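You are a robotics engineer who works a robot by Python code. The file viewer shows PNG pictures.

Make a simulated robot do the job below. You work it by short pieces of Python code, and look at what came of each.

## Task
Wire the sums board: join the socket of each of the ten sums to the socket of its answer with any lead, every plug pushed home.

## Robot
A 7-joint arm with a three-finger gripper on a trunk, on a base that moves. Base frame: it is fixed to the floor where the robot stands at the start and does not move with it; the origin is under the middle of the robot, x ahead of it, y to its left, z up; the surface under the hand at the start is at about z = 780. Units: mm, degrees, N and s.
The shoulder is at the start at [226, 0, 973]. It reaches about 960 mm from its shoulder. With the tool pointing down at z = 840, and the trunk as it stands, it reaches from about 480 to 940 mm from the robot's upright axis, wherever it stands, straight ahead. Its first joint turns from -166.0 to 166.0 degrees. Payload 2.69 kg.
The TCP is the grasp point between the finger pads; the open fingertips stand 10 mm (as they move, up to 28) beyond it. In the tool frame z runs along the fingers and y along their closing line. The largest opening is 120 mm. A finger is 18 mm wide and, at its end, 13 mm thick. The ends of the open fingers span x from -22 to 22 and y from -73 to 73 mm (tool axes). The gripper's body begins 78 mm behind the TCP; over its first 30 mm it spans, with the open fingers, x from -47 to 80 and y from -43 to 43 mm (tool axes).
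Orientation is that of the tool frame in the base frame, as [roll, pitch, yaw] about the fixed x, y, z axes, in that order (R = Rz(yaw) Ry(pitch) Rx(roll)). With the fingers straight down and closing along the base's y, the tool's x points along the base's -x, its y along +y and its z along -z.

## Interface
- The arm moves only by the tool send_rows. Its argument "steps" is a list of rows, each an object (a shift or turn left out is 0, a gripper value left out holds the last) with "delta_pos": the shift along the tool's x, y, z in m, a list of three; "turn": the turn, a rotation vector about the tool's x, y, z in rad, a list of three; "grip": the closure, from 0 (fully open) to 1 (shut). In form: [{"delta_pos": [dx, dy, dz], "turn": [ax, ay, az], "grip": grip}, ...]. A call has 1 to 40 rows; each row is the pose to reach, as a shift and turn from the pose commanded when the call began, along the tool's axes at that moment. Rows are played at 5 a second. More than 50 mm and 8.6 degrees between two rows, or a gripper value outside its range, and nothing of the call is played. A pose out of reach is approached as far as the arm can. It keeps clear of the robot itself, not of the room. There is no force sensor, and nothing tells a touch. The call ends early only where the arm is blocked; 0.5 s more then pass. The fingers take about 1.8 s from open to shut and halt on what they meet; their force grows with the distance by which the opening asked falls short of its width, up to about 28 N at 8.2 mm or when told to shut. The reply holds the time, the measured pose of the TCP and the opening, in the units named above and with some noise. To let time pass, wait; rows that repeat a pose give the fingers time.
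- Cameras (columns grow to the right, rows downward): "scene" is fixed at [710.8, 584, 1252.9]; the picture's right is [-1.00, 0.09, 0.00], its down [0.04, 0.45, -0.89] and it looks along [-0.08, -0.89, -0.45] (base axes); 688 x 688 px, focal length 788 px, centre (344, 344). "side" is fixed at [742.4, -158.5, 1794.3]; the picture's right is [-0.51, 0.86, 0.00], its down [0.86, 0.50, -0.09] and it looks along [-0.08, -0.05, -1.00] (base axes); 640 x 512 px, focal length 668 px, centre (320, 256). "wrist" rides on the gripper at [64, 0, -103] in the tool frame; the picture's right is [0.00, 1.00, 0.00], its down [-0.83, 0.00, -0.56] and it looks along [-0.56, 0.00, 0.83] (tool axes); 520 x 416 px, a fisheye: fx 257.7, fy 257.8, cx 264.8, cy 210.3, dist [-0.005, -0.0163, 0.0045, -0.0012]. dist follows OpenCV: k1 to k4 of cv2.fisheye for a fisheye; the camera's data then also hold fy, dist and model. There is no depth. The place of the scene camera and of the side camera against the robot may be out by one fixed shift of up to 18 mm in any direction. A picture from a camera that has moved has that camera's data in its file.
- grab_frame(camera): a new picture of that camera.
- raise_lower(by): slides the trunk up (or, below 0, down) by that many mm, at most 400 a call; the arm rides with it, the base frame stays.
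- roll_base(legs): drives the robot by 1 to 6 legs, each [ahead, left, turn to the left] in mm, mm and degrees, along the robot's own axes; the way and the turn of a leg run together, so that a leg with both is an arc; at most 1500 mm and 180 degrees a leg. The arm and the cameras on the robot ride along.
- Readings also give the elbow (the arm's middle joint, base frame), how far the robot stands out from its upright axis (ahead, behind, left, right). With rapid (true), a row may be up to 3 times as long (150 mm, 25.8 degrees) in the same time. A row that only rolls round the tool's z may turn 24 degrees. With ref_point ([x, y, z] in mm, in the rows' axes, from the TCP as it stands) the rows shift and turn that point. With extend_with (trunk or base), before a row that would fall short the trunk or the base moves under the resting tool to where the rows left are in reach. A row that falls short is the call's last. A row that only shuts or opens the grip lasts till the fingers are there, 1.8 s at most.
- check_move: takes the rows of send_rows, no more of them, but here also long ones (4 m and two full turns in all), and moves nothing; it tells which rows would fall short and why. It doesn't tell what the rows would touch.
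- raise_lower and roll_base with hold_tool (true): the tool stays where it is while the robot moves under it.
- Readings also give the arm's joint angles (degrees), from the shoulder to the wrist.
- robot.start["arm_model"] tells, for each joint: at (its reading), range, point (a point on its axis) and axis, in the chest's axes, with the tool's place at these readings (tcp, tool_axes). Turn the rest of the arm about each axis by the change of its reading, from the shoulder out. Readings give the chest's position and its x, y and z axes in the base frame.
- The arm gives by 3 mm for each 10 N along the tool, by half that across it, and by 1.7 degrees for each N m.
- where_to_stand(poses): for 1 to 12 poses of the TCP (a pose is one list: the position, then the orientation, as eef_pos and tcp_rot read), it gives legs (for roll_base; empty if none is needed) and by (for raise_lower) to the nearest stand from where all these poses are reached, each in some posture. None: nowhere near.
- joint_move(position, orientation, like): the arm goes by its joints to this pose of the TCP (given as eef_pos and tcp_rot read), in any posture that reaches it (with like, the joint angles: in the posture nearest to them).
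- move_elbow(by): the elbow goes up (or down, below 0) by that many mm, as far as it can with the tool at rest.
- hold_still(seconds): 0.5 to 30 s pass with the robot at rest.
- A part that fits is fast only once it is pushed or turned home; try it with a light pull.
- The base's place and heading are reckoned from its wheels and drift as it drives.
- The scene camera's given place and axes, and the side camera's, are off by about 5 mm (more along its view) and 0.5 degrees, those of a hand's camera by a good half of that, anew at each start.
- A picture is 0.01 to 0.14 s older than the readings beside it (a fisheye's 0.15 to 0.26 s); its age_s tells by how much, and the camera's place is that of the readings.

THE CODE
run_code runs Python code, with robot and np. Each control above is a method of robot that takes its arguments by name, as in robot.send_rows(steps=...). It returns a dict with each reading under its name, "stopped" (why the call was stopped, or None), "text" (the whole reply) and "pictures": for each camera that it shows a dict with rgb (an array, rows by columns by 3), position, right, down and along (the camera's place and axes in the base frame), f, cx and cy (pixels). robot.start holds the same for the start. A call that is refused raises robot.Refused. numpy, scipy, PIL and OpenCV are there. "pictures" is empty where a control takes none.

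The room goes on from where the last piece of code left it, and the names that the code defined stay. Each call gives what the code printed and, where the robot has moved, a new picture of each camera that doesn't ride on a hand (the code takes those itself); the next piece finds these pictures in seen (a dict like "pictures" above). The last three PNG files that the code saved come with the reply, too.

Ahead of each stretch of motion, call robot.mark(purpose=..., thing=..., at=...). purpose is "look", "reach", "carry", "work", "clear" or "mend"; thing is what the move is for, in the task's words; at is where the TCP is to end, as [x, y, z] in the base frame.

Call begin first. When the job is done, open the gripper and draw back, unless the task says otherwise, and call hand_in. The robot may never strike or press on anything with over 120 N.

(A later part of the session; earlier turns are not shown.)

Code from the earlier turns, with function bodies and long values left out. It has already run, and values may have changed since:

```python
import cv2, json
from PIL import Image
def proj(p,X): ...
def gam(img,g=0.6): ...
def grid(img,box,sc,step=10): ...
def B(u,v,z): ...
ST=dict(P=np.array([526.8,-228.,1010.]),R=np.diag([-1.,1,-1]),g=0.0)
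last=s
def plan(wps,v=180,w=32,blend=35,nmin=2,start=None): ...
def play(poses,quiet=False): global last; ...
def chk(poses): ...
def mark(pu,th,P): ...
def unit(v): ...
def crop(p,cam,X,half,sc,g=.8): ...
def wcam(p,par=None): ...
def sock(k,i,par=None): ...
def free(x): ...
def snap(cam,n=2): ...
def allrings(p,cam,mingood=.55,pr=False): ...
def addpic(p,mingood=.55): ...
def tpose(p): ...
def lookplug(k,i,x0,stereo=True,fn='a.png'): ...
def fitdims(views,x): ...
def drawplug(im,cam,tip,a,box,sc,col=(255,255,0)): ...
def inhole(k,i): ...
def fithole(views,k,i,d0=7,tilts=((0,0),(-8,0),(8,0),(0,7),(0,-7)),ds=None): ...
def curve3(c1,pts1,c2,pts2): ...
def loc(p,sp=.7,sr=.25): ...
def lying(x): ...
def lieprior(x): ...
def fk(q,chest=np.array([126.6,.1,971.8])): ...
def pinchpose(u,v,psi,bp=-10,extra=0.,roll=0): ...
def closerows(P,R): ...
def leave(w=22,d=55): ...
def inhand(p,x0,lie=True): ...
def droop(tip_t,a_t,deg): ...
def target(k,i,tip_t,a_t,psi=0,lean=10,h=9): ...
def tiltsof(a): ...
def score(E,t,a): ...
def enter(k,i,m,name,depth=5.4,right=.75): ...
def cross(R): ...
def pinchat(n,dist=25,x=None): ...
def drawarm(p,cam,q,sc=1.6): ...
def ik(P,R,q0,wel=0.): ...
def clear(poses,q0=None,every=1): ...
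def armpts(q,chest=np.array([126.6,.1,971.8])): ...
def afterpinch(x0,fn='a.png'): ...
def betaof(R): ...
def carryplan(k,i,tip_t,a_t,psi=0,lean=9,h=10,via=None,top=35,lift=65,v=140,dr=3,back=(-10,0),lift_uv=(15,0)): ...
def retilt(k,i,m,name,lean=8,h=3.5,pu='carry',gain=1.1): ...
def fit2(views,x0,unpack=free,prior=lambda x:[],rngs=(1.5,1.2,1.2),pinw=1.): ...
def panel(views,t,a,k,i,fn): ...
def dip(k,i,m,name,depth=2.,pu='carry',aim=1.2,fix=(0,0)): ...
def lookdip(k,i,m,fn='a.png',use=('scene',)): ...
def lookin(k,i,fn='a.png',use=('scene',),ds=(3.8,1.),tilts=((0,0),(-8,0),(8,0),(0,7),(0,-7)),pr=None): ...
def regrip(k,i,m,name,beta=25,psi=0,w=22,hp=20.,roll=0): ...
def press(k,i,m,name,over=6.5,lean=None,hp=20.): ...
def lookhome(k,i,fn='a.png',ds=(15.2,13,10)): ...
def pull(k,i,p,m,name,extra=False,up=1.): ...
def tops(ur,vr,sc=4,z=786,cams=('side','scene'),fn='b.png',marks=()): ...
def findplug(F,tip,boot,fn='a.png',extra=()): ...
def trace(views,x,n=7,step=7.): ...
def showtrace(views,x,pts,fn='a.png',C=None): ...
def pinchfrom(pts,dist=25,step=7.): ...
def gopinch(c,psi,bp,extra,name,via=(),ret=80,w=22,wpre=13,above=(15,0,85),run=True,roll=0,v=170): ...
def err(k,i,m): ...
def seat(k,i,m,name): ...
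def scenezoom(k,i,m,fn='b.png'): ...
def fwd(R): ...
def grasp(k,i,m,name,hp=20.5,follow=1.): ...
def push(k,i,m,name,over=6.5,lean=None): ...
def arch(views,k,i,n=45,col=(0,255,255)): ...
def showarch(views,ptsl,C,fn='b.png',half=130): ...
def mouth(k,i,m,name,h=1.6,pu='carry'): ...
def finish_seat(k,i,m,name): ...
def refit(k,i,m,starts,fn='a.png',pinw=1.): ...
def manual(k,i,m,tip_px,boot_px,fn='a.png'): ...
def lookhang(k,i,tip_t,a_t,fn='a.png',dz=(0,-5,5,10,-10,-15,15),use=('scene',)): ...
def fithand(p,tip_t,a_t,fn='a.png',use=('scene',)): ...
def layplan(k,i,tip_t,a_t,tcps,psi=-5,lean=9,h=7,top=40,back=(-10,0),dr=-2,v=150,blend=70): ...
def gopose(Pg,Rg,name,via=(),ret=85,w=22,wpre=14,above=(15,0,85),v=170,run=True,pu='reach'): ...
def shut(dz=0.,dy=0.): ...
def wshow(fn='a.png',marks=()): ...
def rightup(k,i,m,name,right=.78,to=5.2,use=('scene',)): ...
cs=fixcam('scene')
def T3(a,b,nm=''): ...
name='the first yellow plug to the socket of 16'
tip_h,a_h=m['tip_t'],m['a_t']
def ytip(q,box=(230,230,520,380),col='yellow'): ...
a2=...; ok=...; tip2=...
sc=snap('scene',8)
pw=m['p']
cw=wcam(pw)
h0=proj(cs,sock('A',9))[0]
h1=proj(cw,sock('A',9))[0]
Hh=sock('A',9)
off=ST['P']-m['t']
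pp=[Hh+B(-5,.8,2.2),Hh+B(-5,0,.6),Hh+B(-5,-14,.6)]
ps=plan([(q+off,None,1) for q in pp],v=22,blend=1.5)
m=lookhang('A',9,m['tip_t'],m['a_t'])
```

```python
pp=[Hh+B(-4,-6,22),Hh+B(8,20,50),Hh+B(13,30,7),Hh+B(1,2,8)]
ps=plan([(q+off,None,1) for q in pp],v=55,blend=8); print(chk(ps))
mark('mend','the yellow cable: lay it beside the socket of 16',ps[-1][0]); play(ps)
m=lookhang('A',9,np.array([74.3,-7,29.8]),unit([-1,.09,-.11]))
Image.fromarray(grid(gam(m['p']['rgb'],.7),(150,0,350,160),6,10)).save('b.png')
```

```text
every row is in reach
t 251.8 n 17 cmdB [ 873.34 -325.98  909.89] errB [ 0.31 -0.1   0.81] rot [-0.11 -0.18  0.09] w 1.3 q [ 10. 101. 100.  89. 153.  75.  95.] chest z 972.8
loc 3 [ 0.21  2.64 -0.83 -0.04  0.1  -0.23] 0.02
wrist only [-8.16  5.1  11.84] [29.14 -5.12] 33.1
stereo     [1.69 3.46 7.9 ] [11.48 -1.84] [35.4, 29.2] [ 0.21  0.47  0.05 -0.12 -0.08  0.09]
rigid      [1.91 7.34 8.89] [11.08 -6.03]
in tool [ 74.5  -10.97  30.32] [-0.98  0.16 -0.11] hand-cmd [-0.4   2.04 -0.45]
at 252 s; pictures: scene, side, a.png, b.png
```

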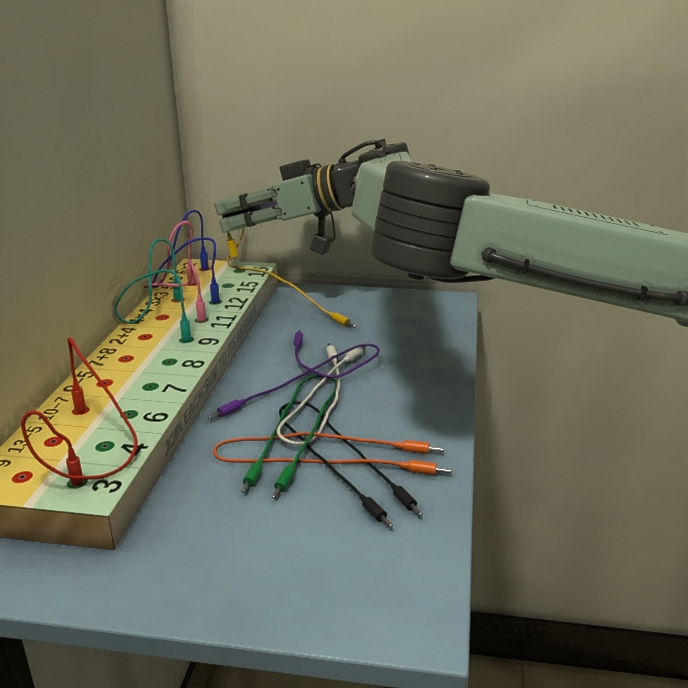

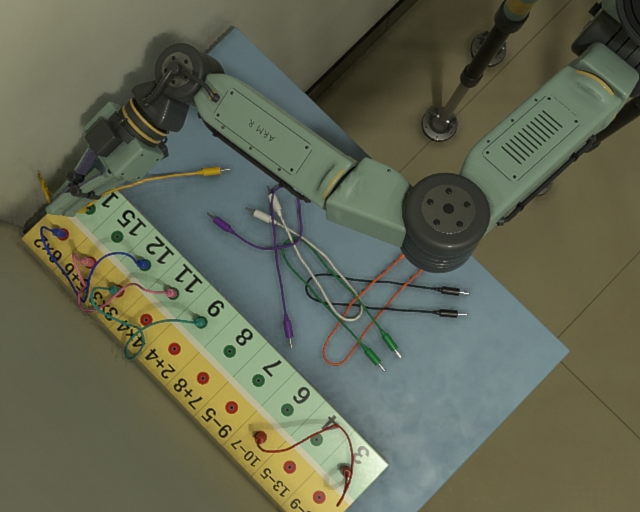

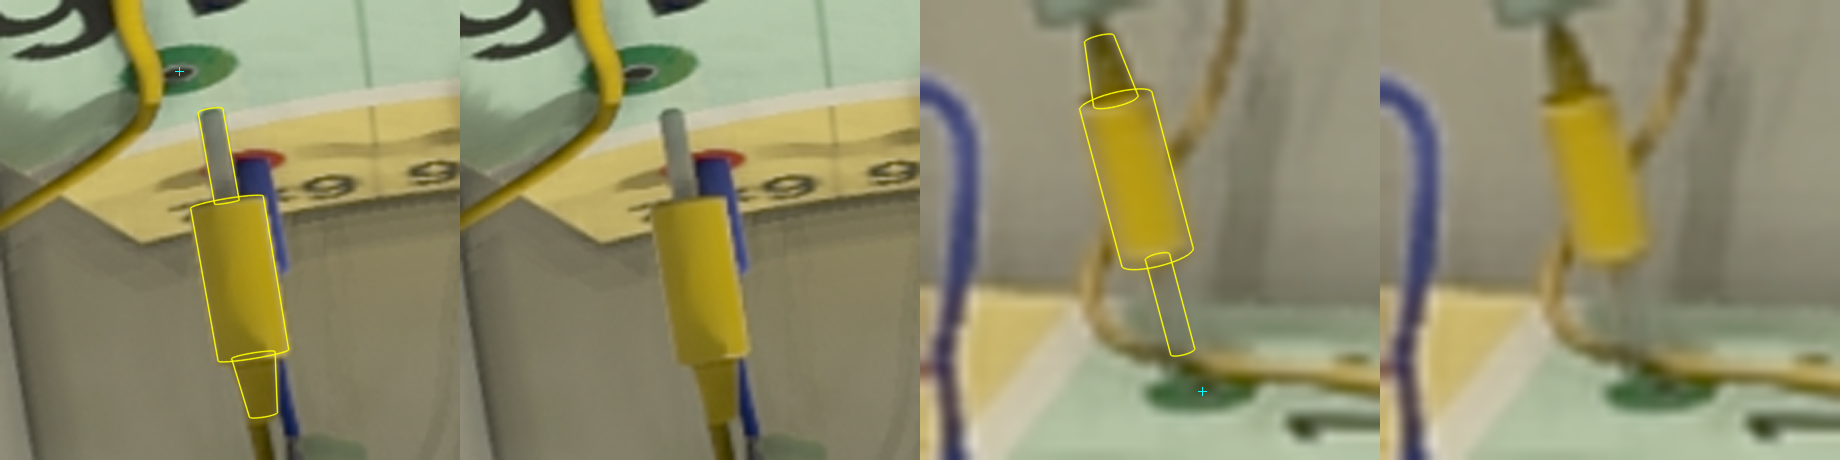

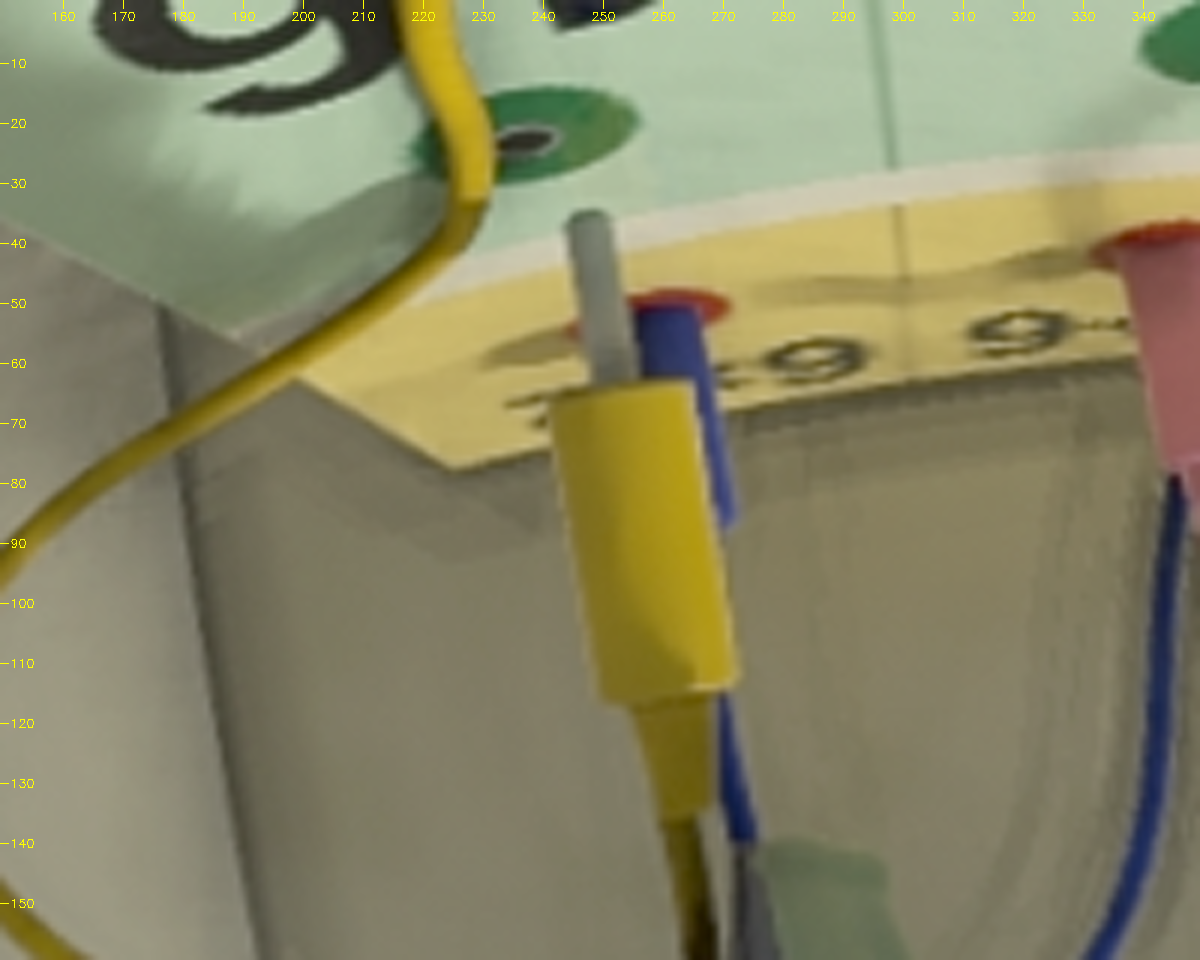

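```python
tip_h,a_h=m['tip_t'],m['a_t']
ps,tip2,a2,ok=layplan('A',9,tip_h,a_h,[(845,-322,990,.3),(790,-316,1105,.5),(806,-319,1015,.8)],psi=-8,back=(-14,0),top=45,dr=0,v=130,lean=10,h=6.5,blend=25)
if ok:
    mark('mend','the yellow cable: lay it clear of the socket of 16',ps[-1][0]); play(ps); m=lookhang('A',9,tip2,a2)
    Image.fromarray(cv2.resize(gam(m['p']['rgb'],.75),None,fx=2,fy=2,interpolation=cv2.INTER_CUBIC)).save('b.png')
```

```text
beta 74 rows 21 every row is in reach
clearance {'side': (34, 'hand'), 'back': (72, 'hand'), 'table': (73, 'hand')} q end [ 10. 100. 100.  91. 155.  76.  93.] ik err 0.0
t 256.3 n 21 cmdB [ 869.01 -326.83  907.85] errB [-1.84  0.63 -1.55] rot [ 0.11 -0.02 -0.02] w 1.3 q [ 10. 101. 100.  91. 155.  76.  93.] chest z 970.7
loc 3 [ 0.46  2.79 -0.9   0.07 -0.01 -0.15] 0.01
wrist only [0.58 3.67 5.07] [ 6.44 -1.73] 38.3
stereo     [3.26 3.21 4.4 ] [ 6.18 -1.64] [39.7, 35.7] [ 0.19  0.36  0.03 -0.17  0.14 -0.02]
rigid      [-1.35  3.14  4.82] [ 9.97 -1.51]
in tool [ 73.72 -10.22  34.83] [-0.97  0.15 -0.17] hand-cmd [-1.26  3.04 -1.67]
at 257 s; pictures: scene, side, a.png, b.png
```

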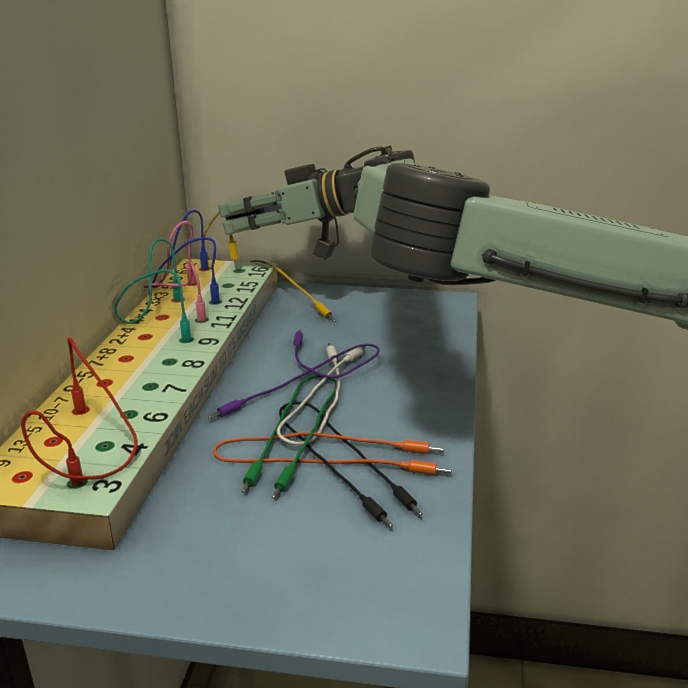

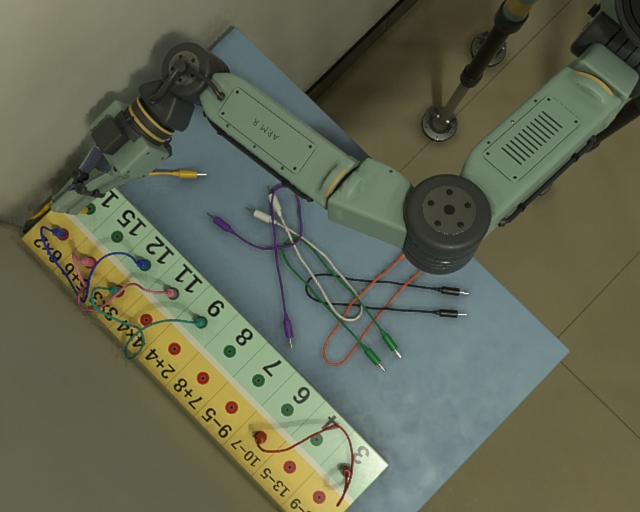

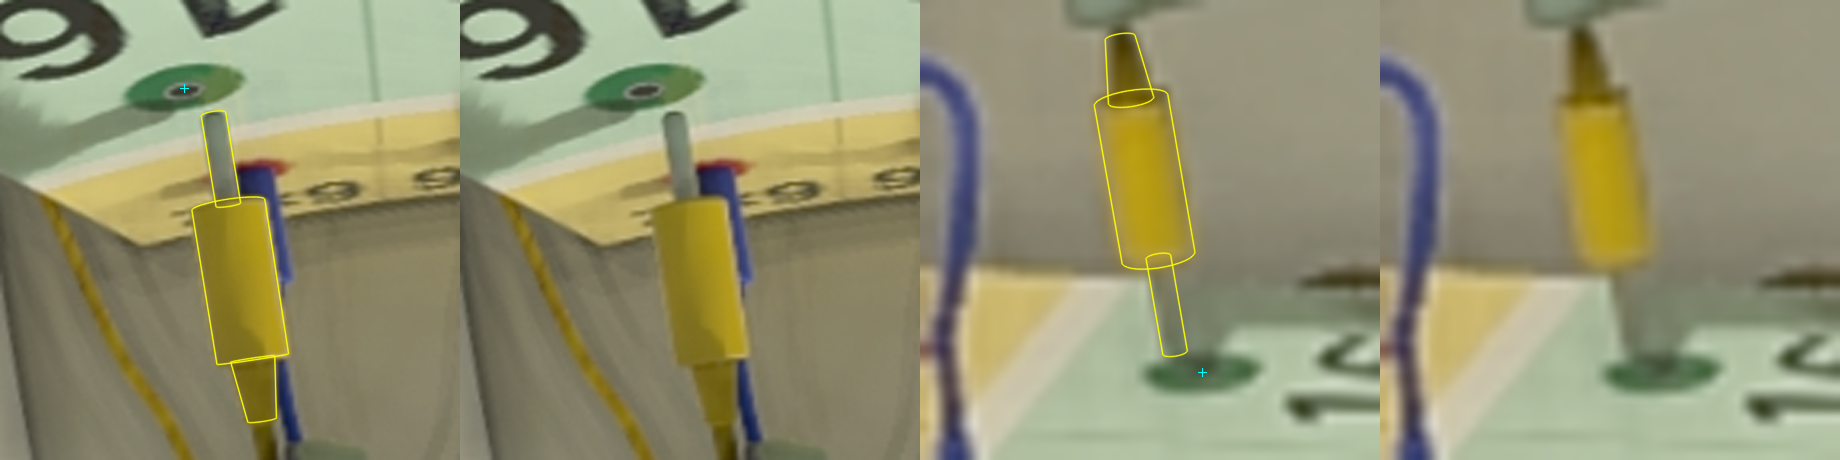

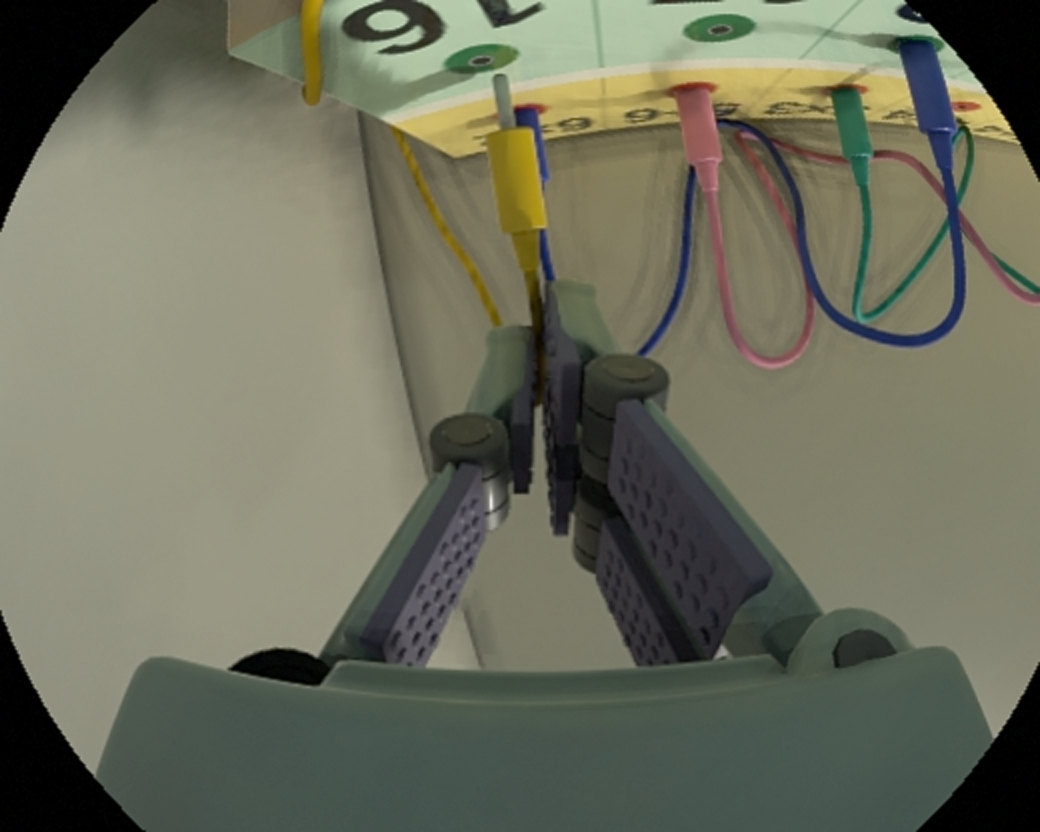

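```python
name='the first yellow plug to the socket of 16'
m=mouth('A',9,m,name); print(err('A',9,m))
```

```text
t 257.6 n 4 cmdB [ 864.43 -329.99  905.05] errB [-0.92  0.78 -1.15] rot [ 0.11 -0.02 -0.02] w 1.3 q [ 11. 103. 104.  91. 153.  75.  90.] chest z 974.6
loc 3 [-0.67  1.22 -0.69  0.14 -0.07 -0.  ] 0.02
wrist only [-8.76 -0.79  2.66] [ 9.94 -2.22] 34.1
stereo     [-0.79 -2.13  1.78] [ 5.   -1.27] [41.9, 36.8] [ 0.31  0.36 -0.04 -0.08 -0.09 -0.28]
rigid      [-1.48 -2.12  1.78] [ 6.11 -1.69]
in tool [ 73.55 -10.13  35.49] [-0.97  0.15 -0.19] hand-cmd [-1.52  0.76 -1.51]
[-0.68 -2.16  1.78]
at 258 s; pictures: scene, side, a.png
```

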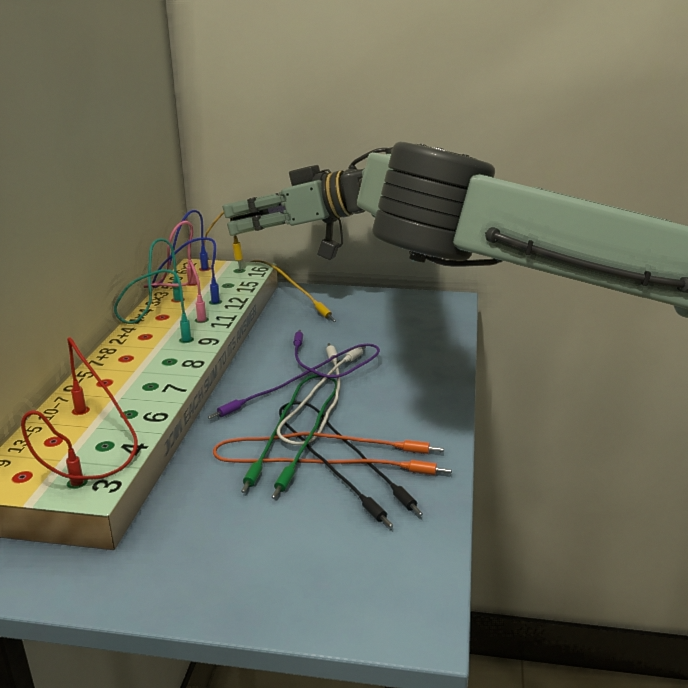

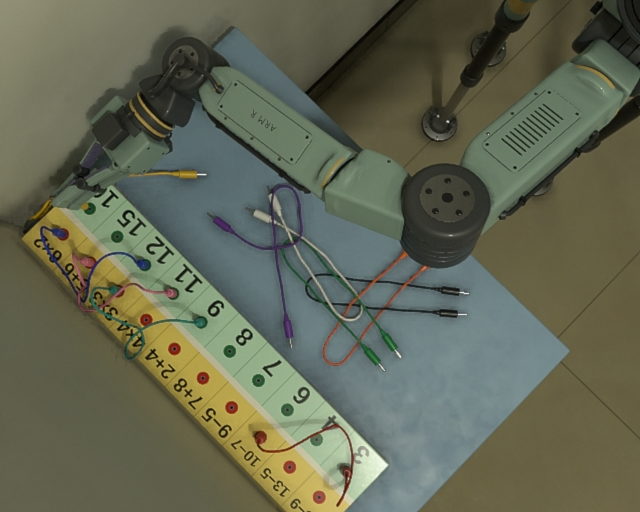

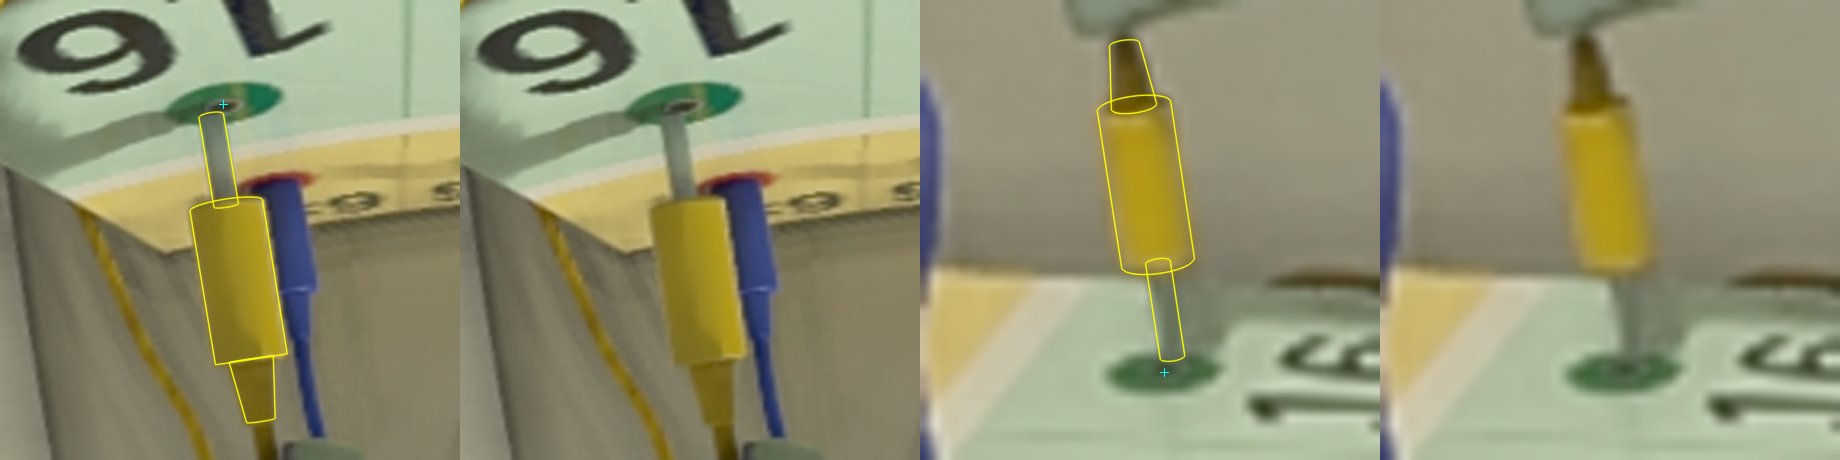

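```python
def centre(k,i,m,name,h=1.5):
    d=-B(*err(k,i,m))+[0,0,h]; Pt=ST['P']+d; mark('carry',name,Pt)
    play([(ST['P']+d*.6,ST['R'],1.),(Pt,ST['R'],1.)]); return lookhang(k,i,m['tip_t'],m['a_t'])
m=centre('A',9,m,name); e=err('A',9,m); print(e)
if np.linalg.norm(e[:2])<1.1: m,ok=finish_seat('A',9,m,name); print(ok)
```

```text
t 258.2 n 2 cmdB [ 865.11 -327.83  904.77] errB [ 0.03 -2.1  -1.17] rot [ 0.11 -0.02 -0.02] w 1.3 q [ 11. 103. 104.  91. 153.  75.  90.] chest z 974.6
loc 3 [-0.33  1.84 -1.16  0.06  0.01 -0.13] 0.02
wrist only [-8.03 -0.23  2.89] [13.2  -1.87] 33.2
stereo     [ 0.21 -1.61  1.45] [ 5.52 -0.54] [40.9, 37.9] [ 0.34  0.49 -0.04 -0.13 -0.11 -0.02]
rigid      [-0.   -0.77  1.59] [ 5.07 -1.24]
in tool [ 73.45 -10.94  35.83] [-0.97  0.17 -0.19] hand-cmd [-1.32  0.05 -1.4 ]
[ 0.33 -1.63  1.45]
at 258 s; pictures: scene, side, a.png
```

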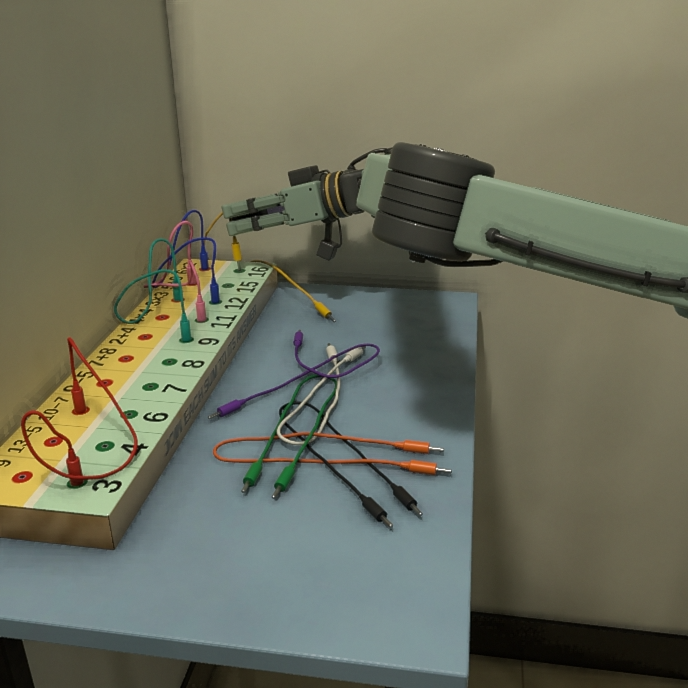

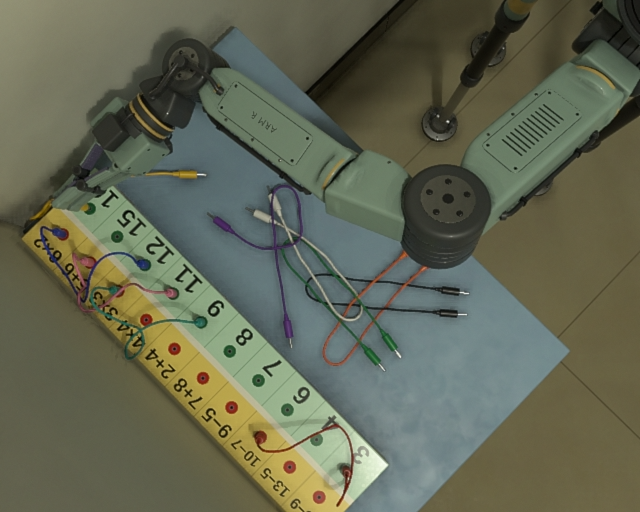

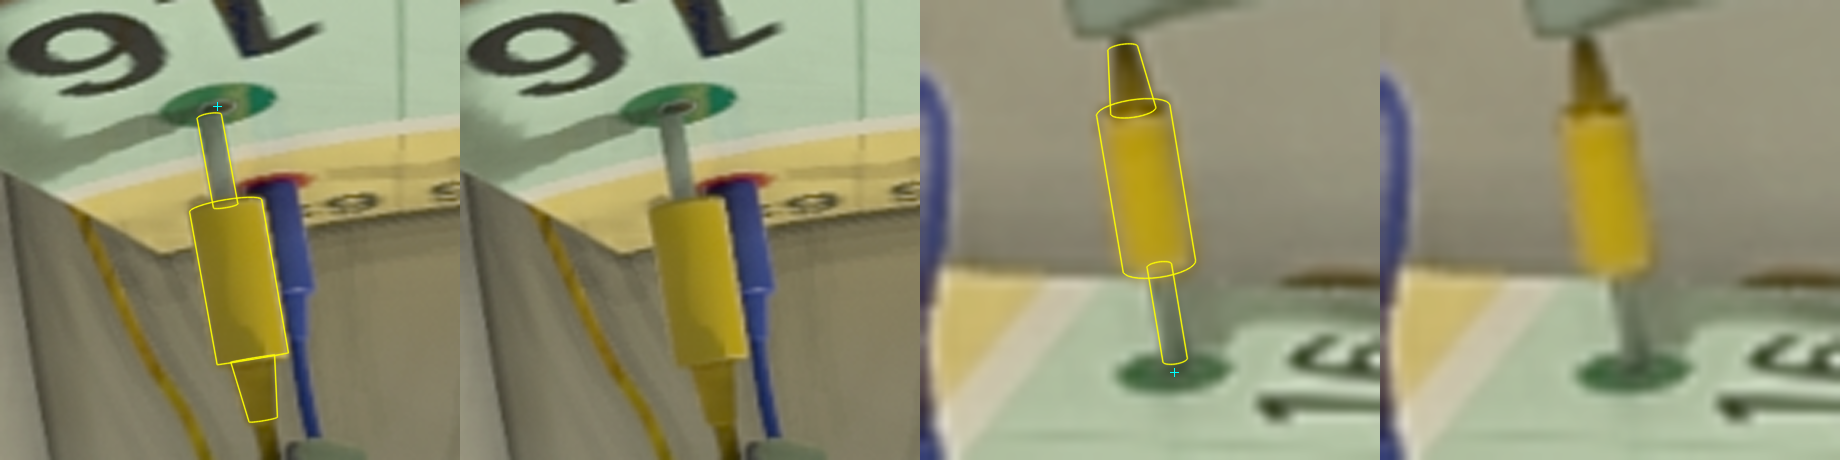

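```python
m['t']=m['t']+B(0,.25,0)
m,ok=finish_seat('A',9,m,name); print(ok)
```

```text
t 259.6 n 4 cmdB [ 864.56 -326.43  901.32] errB [-0.08 -0.15  0.78] rot [ 0.14 -0.04 -0.22] w 2.0 q [ 11. 103. 104.  92. 154.  75.  89.] chest z 974.6
loc 3 [-0.23  1.79 -0.63 -0.03 -0.08 -0.2 ] 0.07
tip [-0.32  1.16 -0.89] lean [ 6.95 -2.9 ] at the surface [-0.21  1.11] [22.1, 31.3]
NOT IN
False
at 260 s; pictures: scene, side, a.png
```

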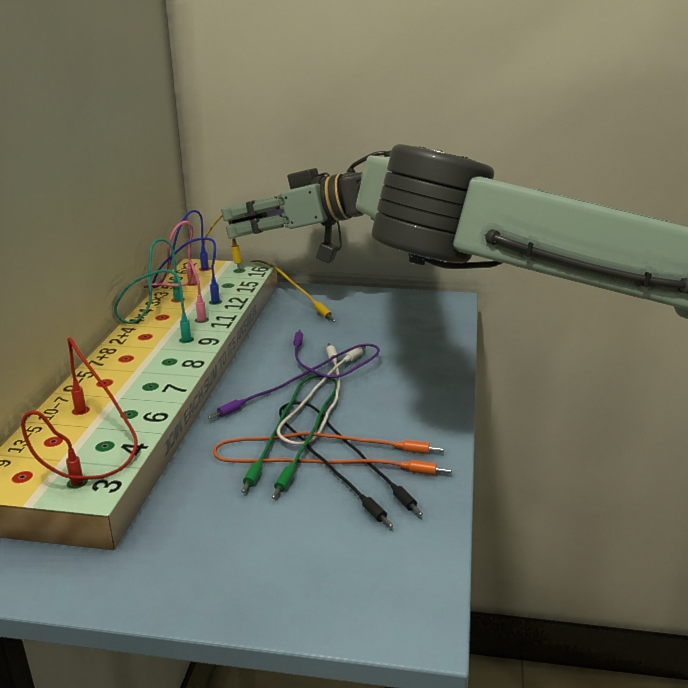

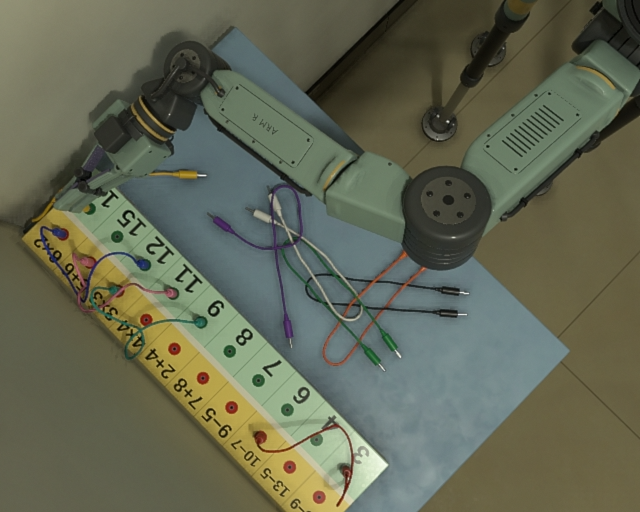

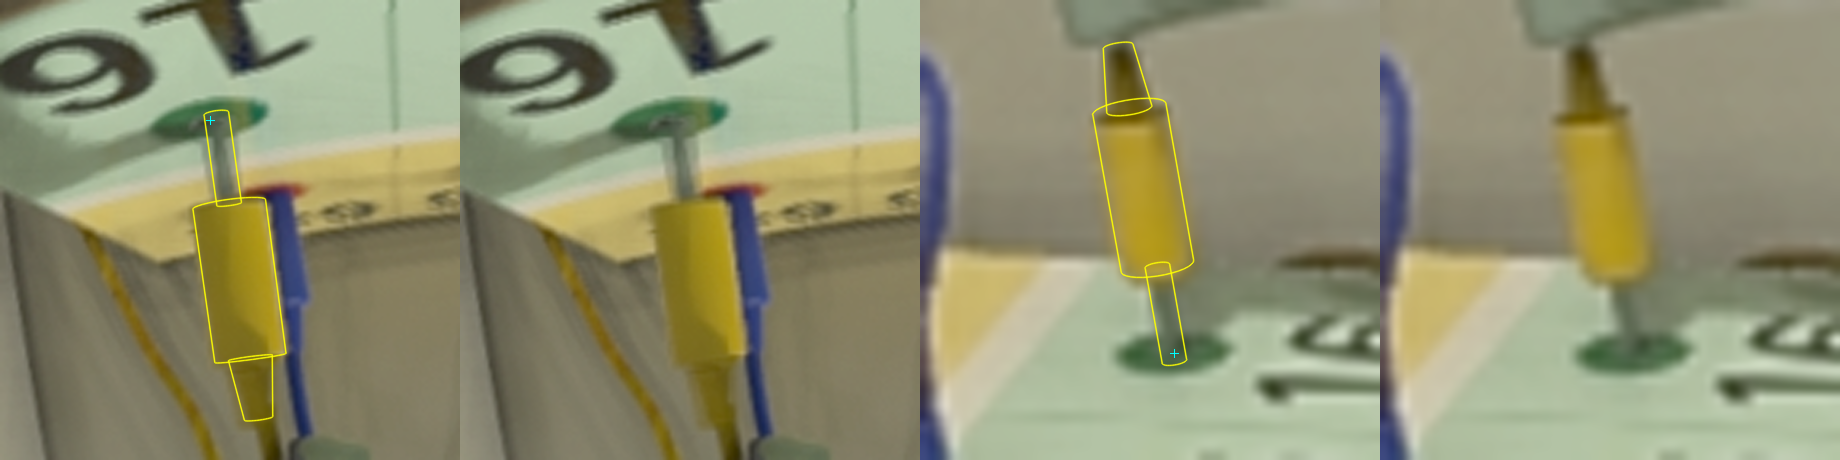

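```python
m=lookdip('A',9,m); print(m['x'])
im,box=crop(m['p'],wcam(m['p']),sock('A',9),20,20,.7); Image.fromarray(im).save('c.png')
```

```text
loc 3 [ 0.09  1.93 -1.19  0.05 -0.07 -0.13] 0.03
tip [-0.03  0.44 -1.47] lean [ 5.93 -0.51] at the surface [0.12 0.42] [25.5, 33.5]
[ 1.48  5.93 -0.51  0.12  0.42]
at 260 s; pictures: a.png, c.png
```

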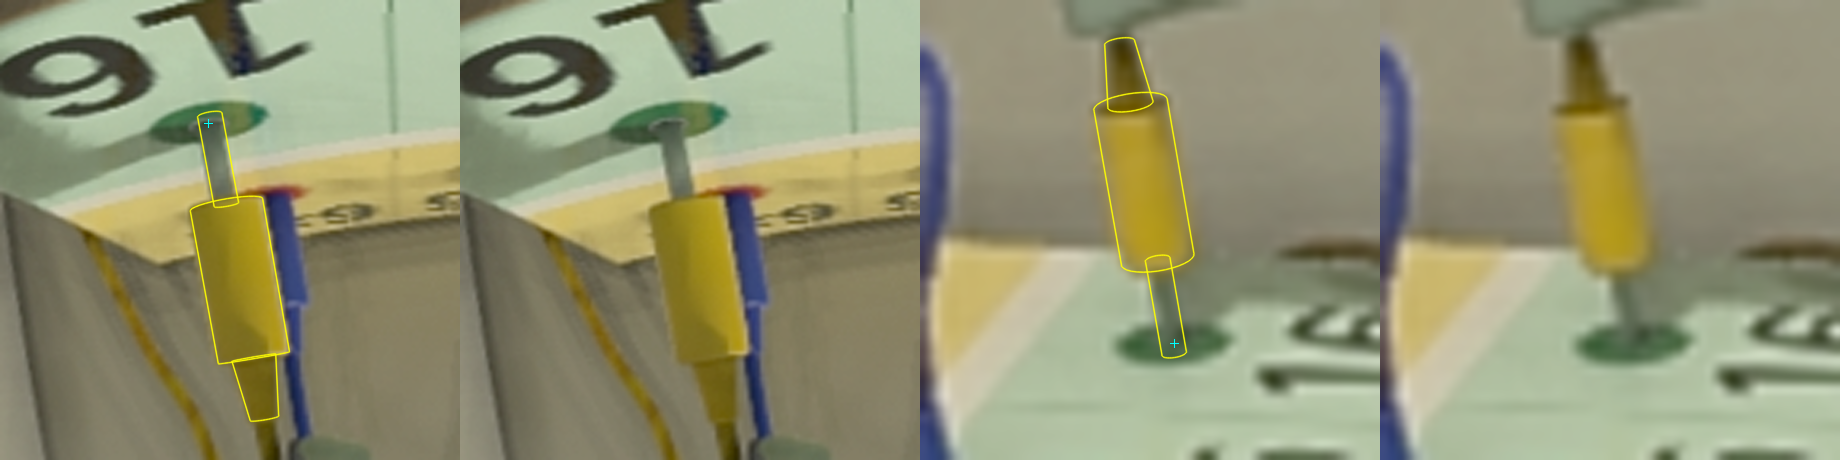

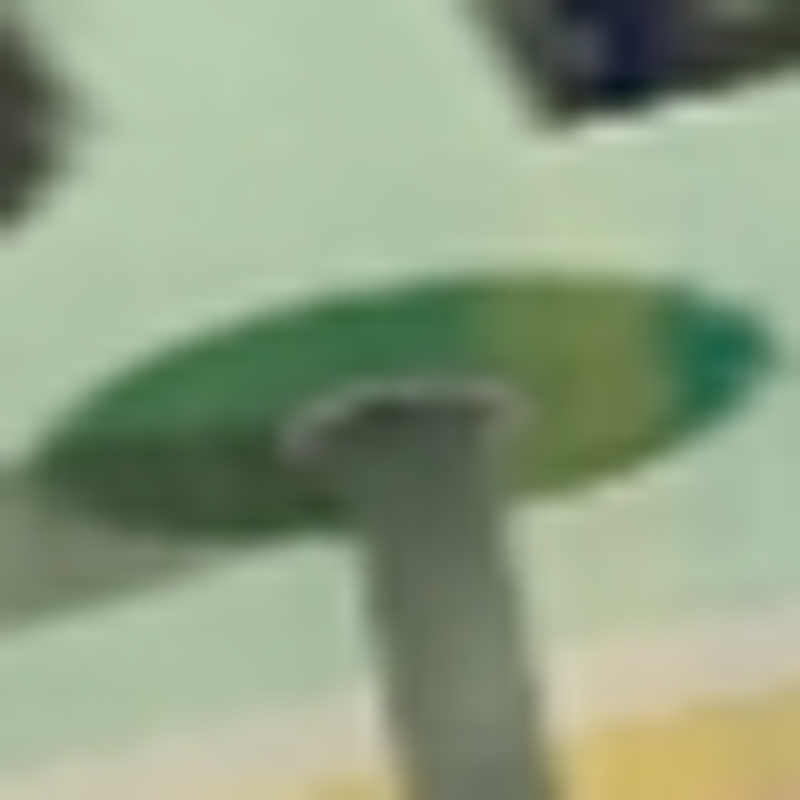

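```python
m=rightup('A',9,m,name)
if m['x'][0]>3.2:
    name='the yellow plug in the socket of 16'
    m=regrip('A',9,m,name,beta=34,psi=-8,w=21); scenezoom('A',9,m)
```

```text
t 261.0 n 3 cmdB [ 860.78 -326.11  897.77] errB [-1.2   0.11  0.03] rot [ 0.13 -0.16 -0.03] w 1.4 q [ 11. 103. 104.  92. 154.  76.  89.] chest z 974.6
loc 2 [ 0.5   2.07 -0.24  0.07 -0.02  0.01] 0.01
in hole: depth,tilts,offset [ 3.29 -2.94  1.31  0.18  0.05] [26.7, 33.3]
hole in tool [ 68.21 -10.97  38.57] hand-cmd [-1.36  1.27 -0.08]
every row is in reach
t 264.2 n 12 cmdB [ 872.68 -326.22  872.29] errB [ 0.12 -1.01 -1.39] rot [-0.  -0.  -0.1] w 17.1 q [ 16. 100.  91.  65. 110.  76. 118.] chest z 974.6
loc 5 [-0.19  1.95  0.39  0.01  0.01 -0.06] 0.05
in hole: depth,tilts,offset [ 3.21 -0.03  3.98  0.08  0.16] [21.0]
hole in tool [24.59  0.05 45.48] hand-cmd [-0.63  0.71 -0.25]
at 264 s; pictures: scene, side, a.png, b.png
```

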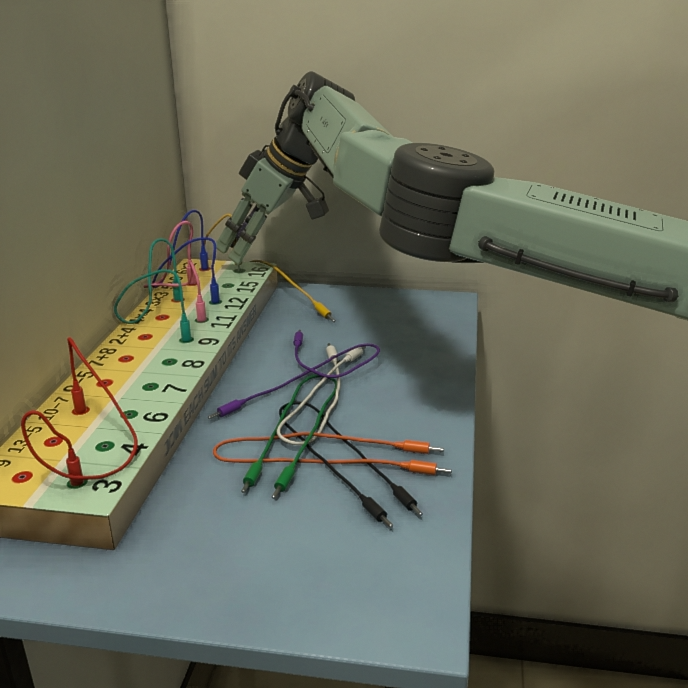

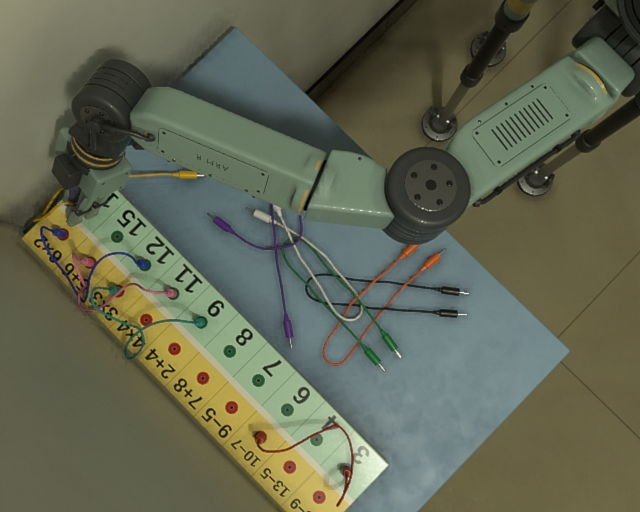

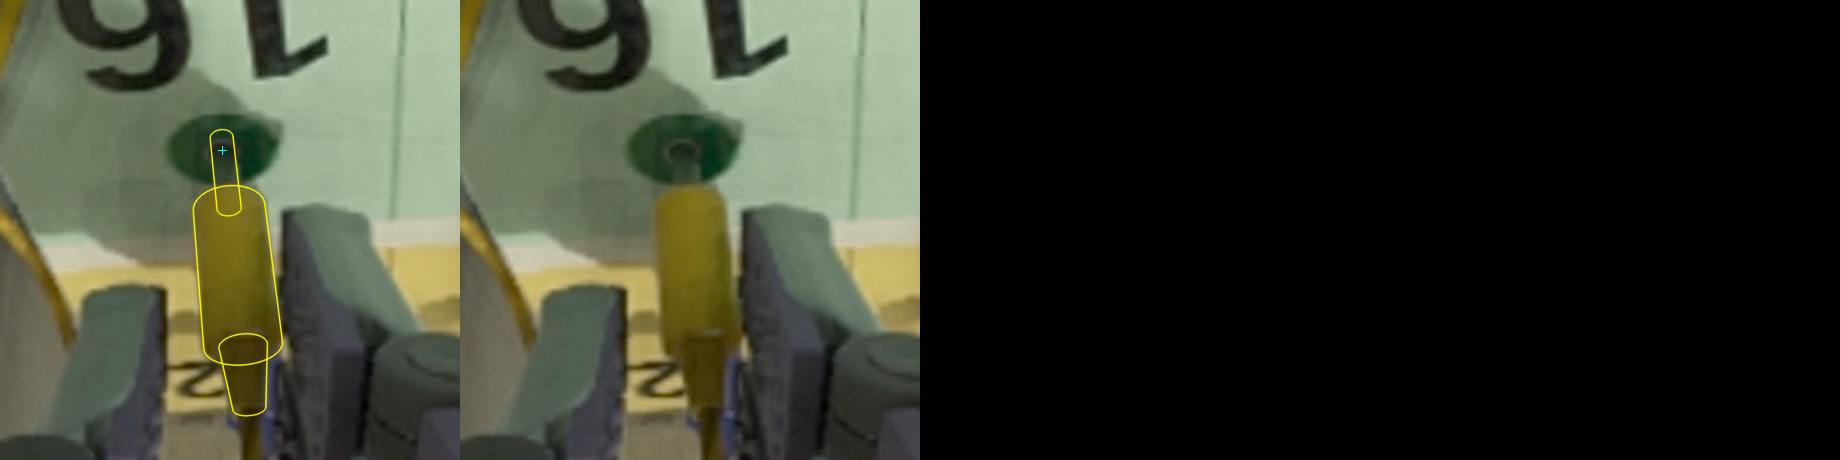

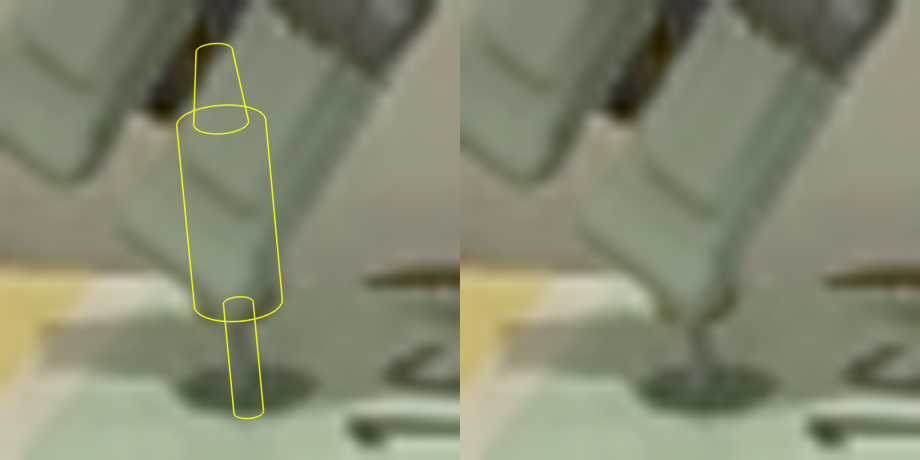

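```python
m['a']=free([0,0,0,1.2,0])[1]
m=grasp('A',9,m,name)
l=np.degrees(np.arcsin(m['a']@fwd(ST['R']))); print('lean',l)
if abs(l)<6 and abs(m['x'][2])<2.5 and 10.8<last['width']<12.6: p,x=push('A',9,m,name,lean=l+1.2)
```

```text
shift [ 0.5  -0.05  0.83]
t 266.0 n 4 cmdB [ 873.19 -326.27  873.12] errB [ 0.1  -0.83 -1.02] rot [ 0.16 -0.02 -0.19] w 12.0 q [ 17. 100.  91.  65. 110.  77. 118.] chest z 974.5
loc 5 [-0.37  1.58  0.57  0.07 -0.01 -0.06] 0.05
in hole: depth,tilts,offset [ 3.17  0.69 -0.78  0.03  0.08] [23.8]
hole in tool [25.68 -0.04 46.4 ] hand-cmd [-0.76  0.61  0.28]
axis x at z=26,19 and body top 11.5 6.6 [ 4.1 -0.3 15.4]
lean 0.7882511690815859
lean 2.0 gap 12.0
t 267.5 n 7 cmdB [ 873.2  -326.09  854.38] errB [-0.05  1.12  6.52] rot [-0.2  -0.29 -0.32] w 11.7 q [ 15. 100.  92.  68. 113.  75. 115.] chest z 974.5
loc 2 [-1.36  1.59  2.37 -0.01 -0.13  0.11] 0.03
hand vs cmd [-1.95  1.54  6.5 ] hole in tool [19.04 -0.77 36.03]
GAP 0.38 [ 0.24  0.8  -0.03  0.28] 14.7
at 268 s; pictures: scene, side, a.png
```

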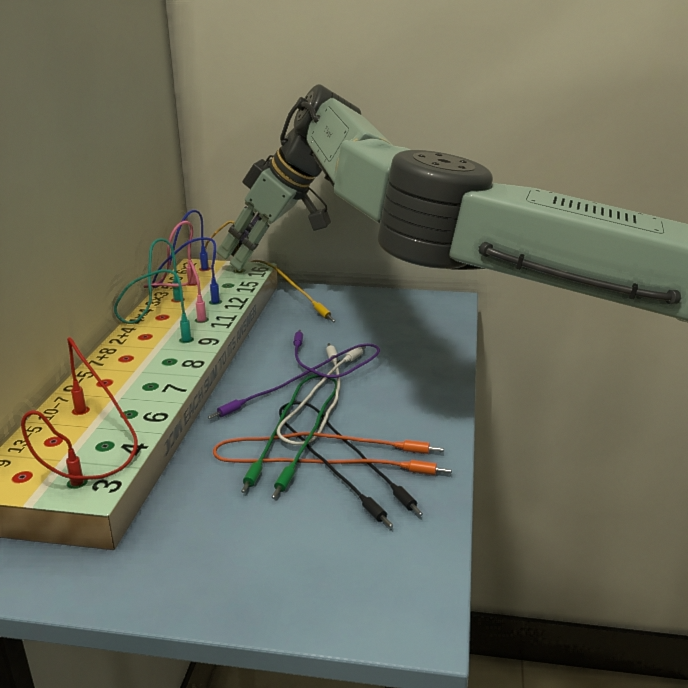

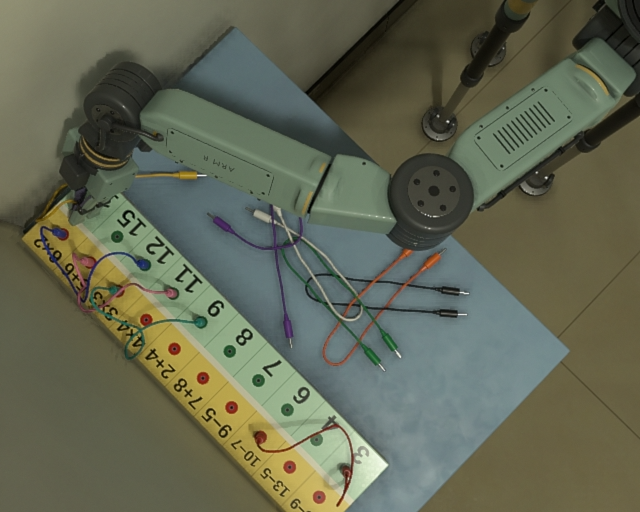

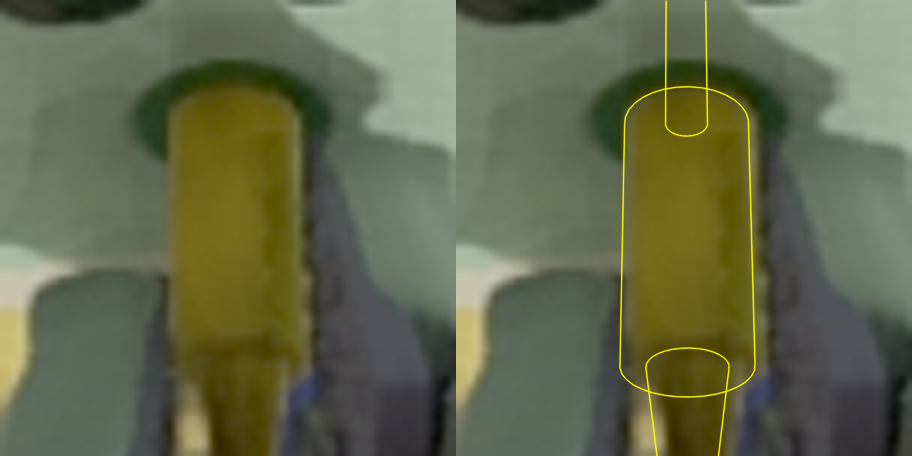

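```python
p,x=pull('A',9,p,m,name,extra=True)
F=tops((690,850),(-370,-230))
```

```text
t 268.7 n 5 cmdB [ 871.73 -325.12  861.6 ] errB [ 1.65  0.11 -0.7 ] rot [-0.   -0.01 -0.2 ] w 11.7 q [ 15. 100.  92.  68. 112.  75. 115.] chest z 975.1
loc 3 [ 0.1   1.04 -0.74  0.02 -0.26  0.05] 0.04
hand vs cmd [ 0.27  0.77 -1.39] hole in tool [19.18 -1.17 35.08]
GAP 0.19 [ 0.13  0.65 -0.01  0.66] 16.1
at 269 s; pictures: scene, side, a.png, b.png
```

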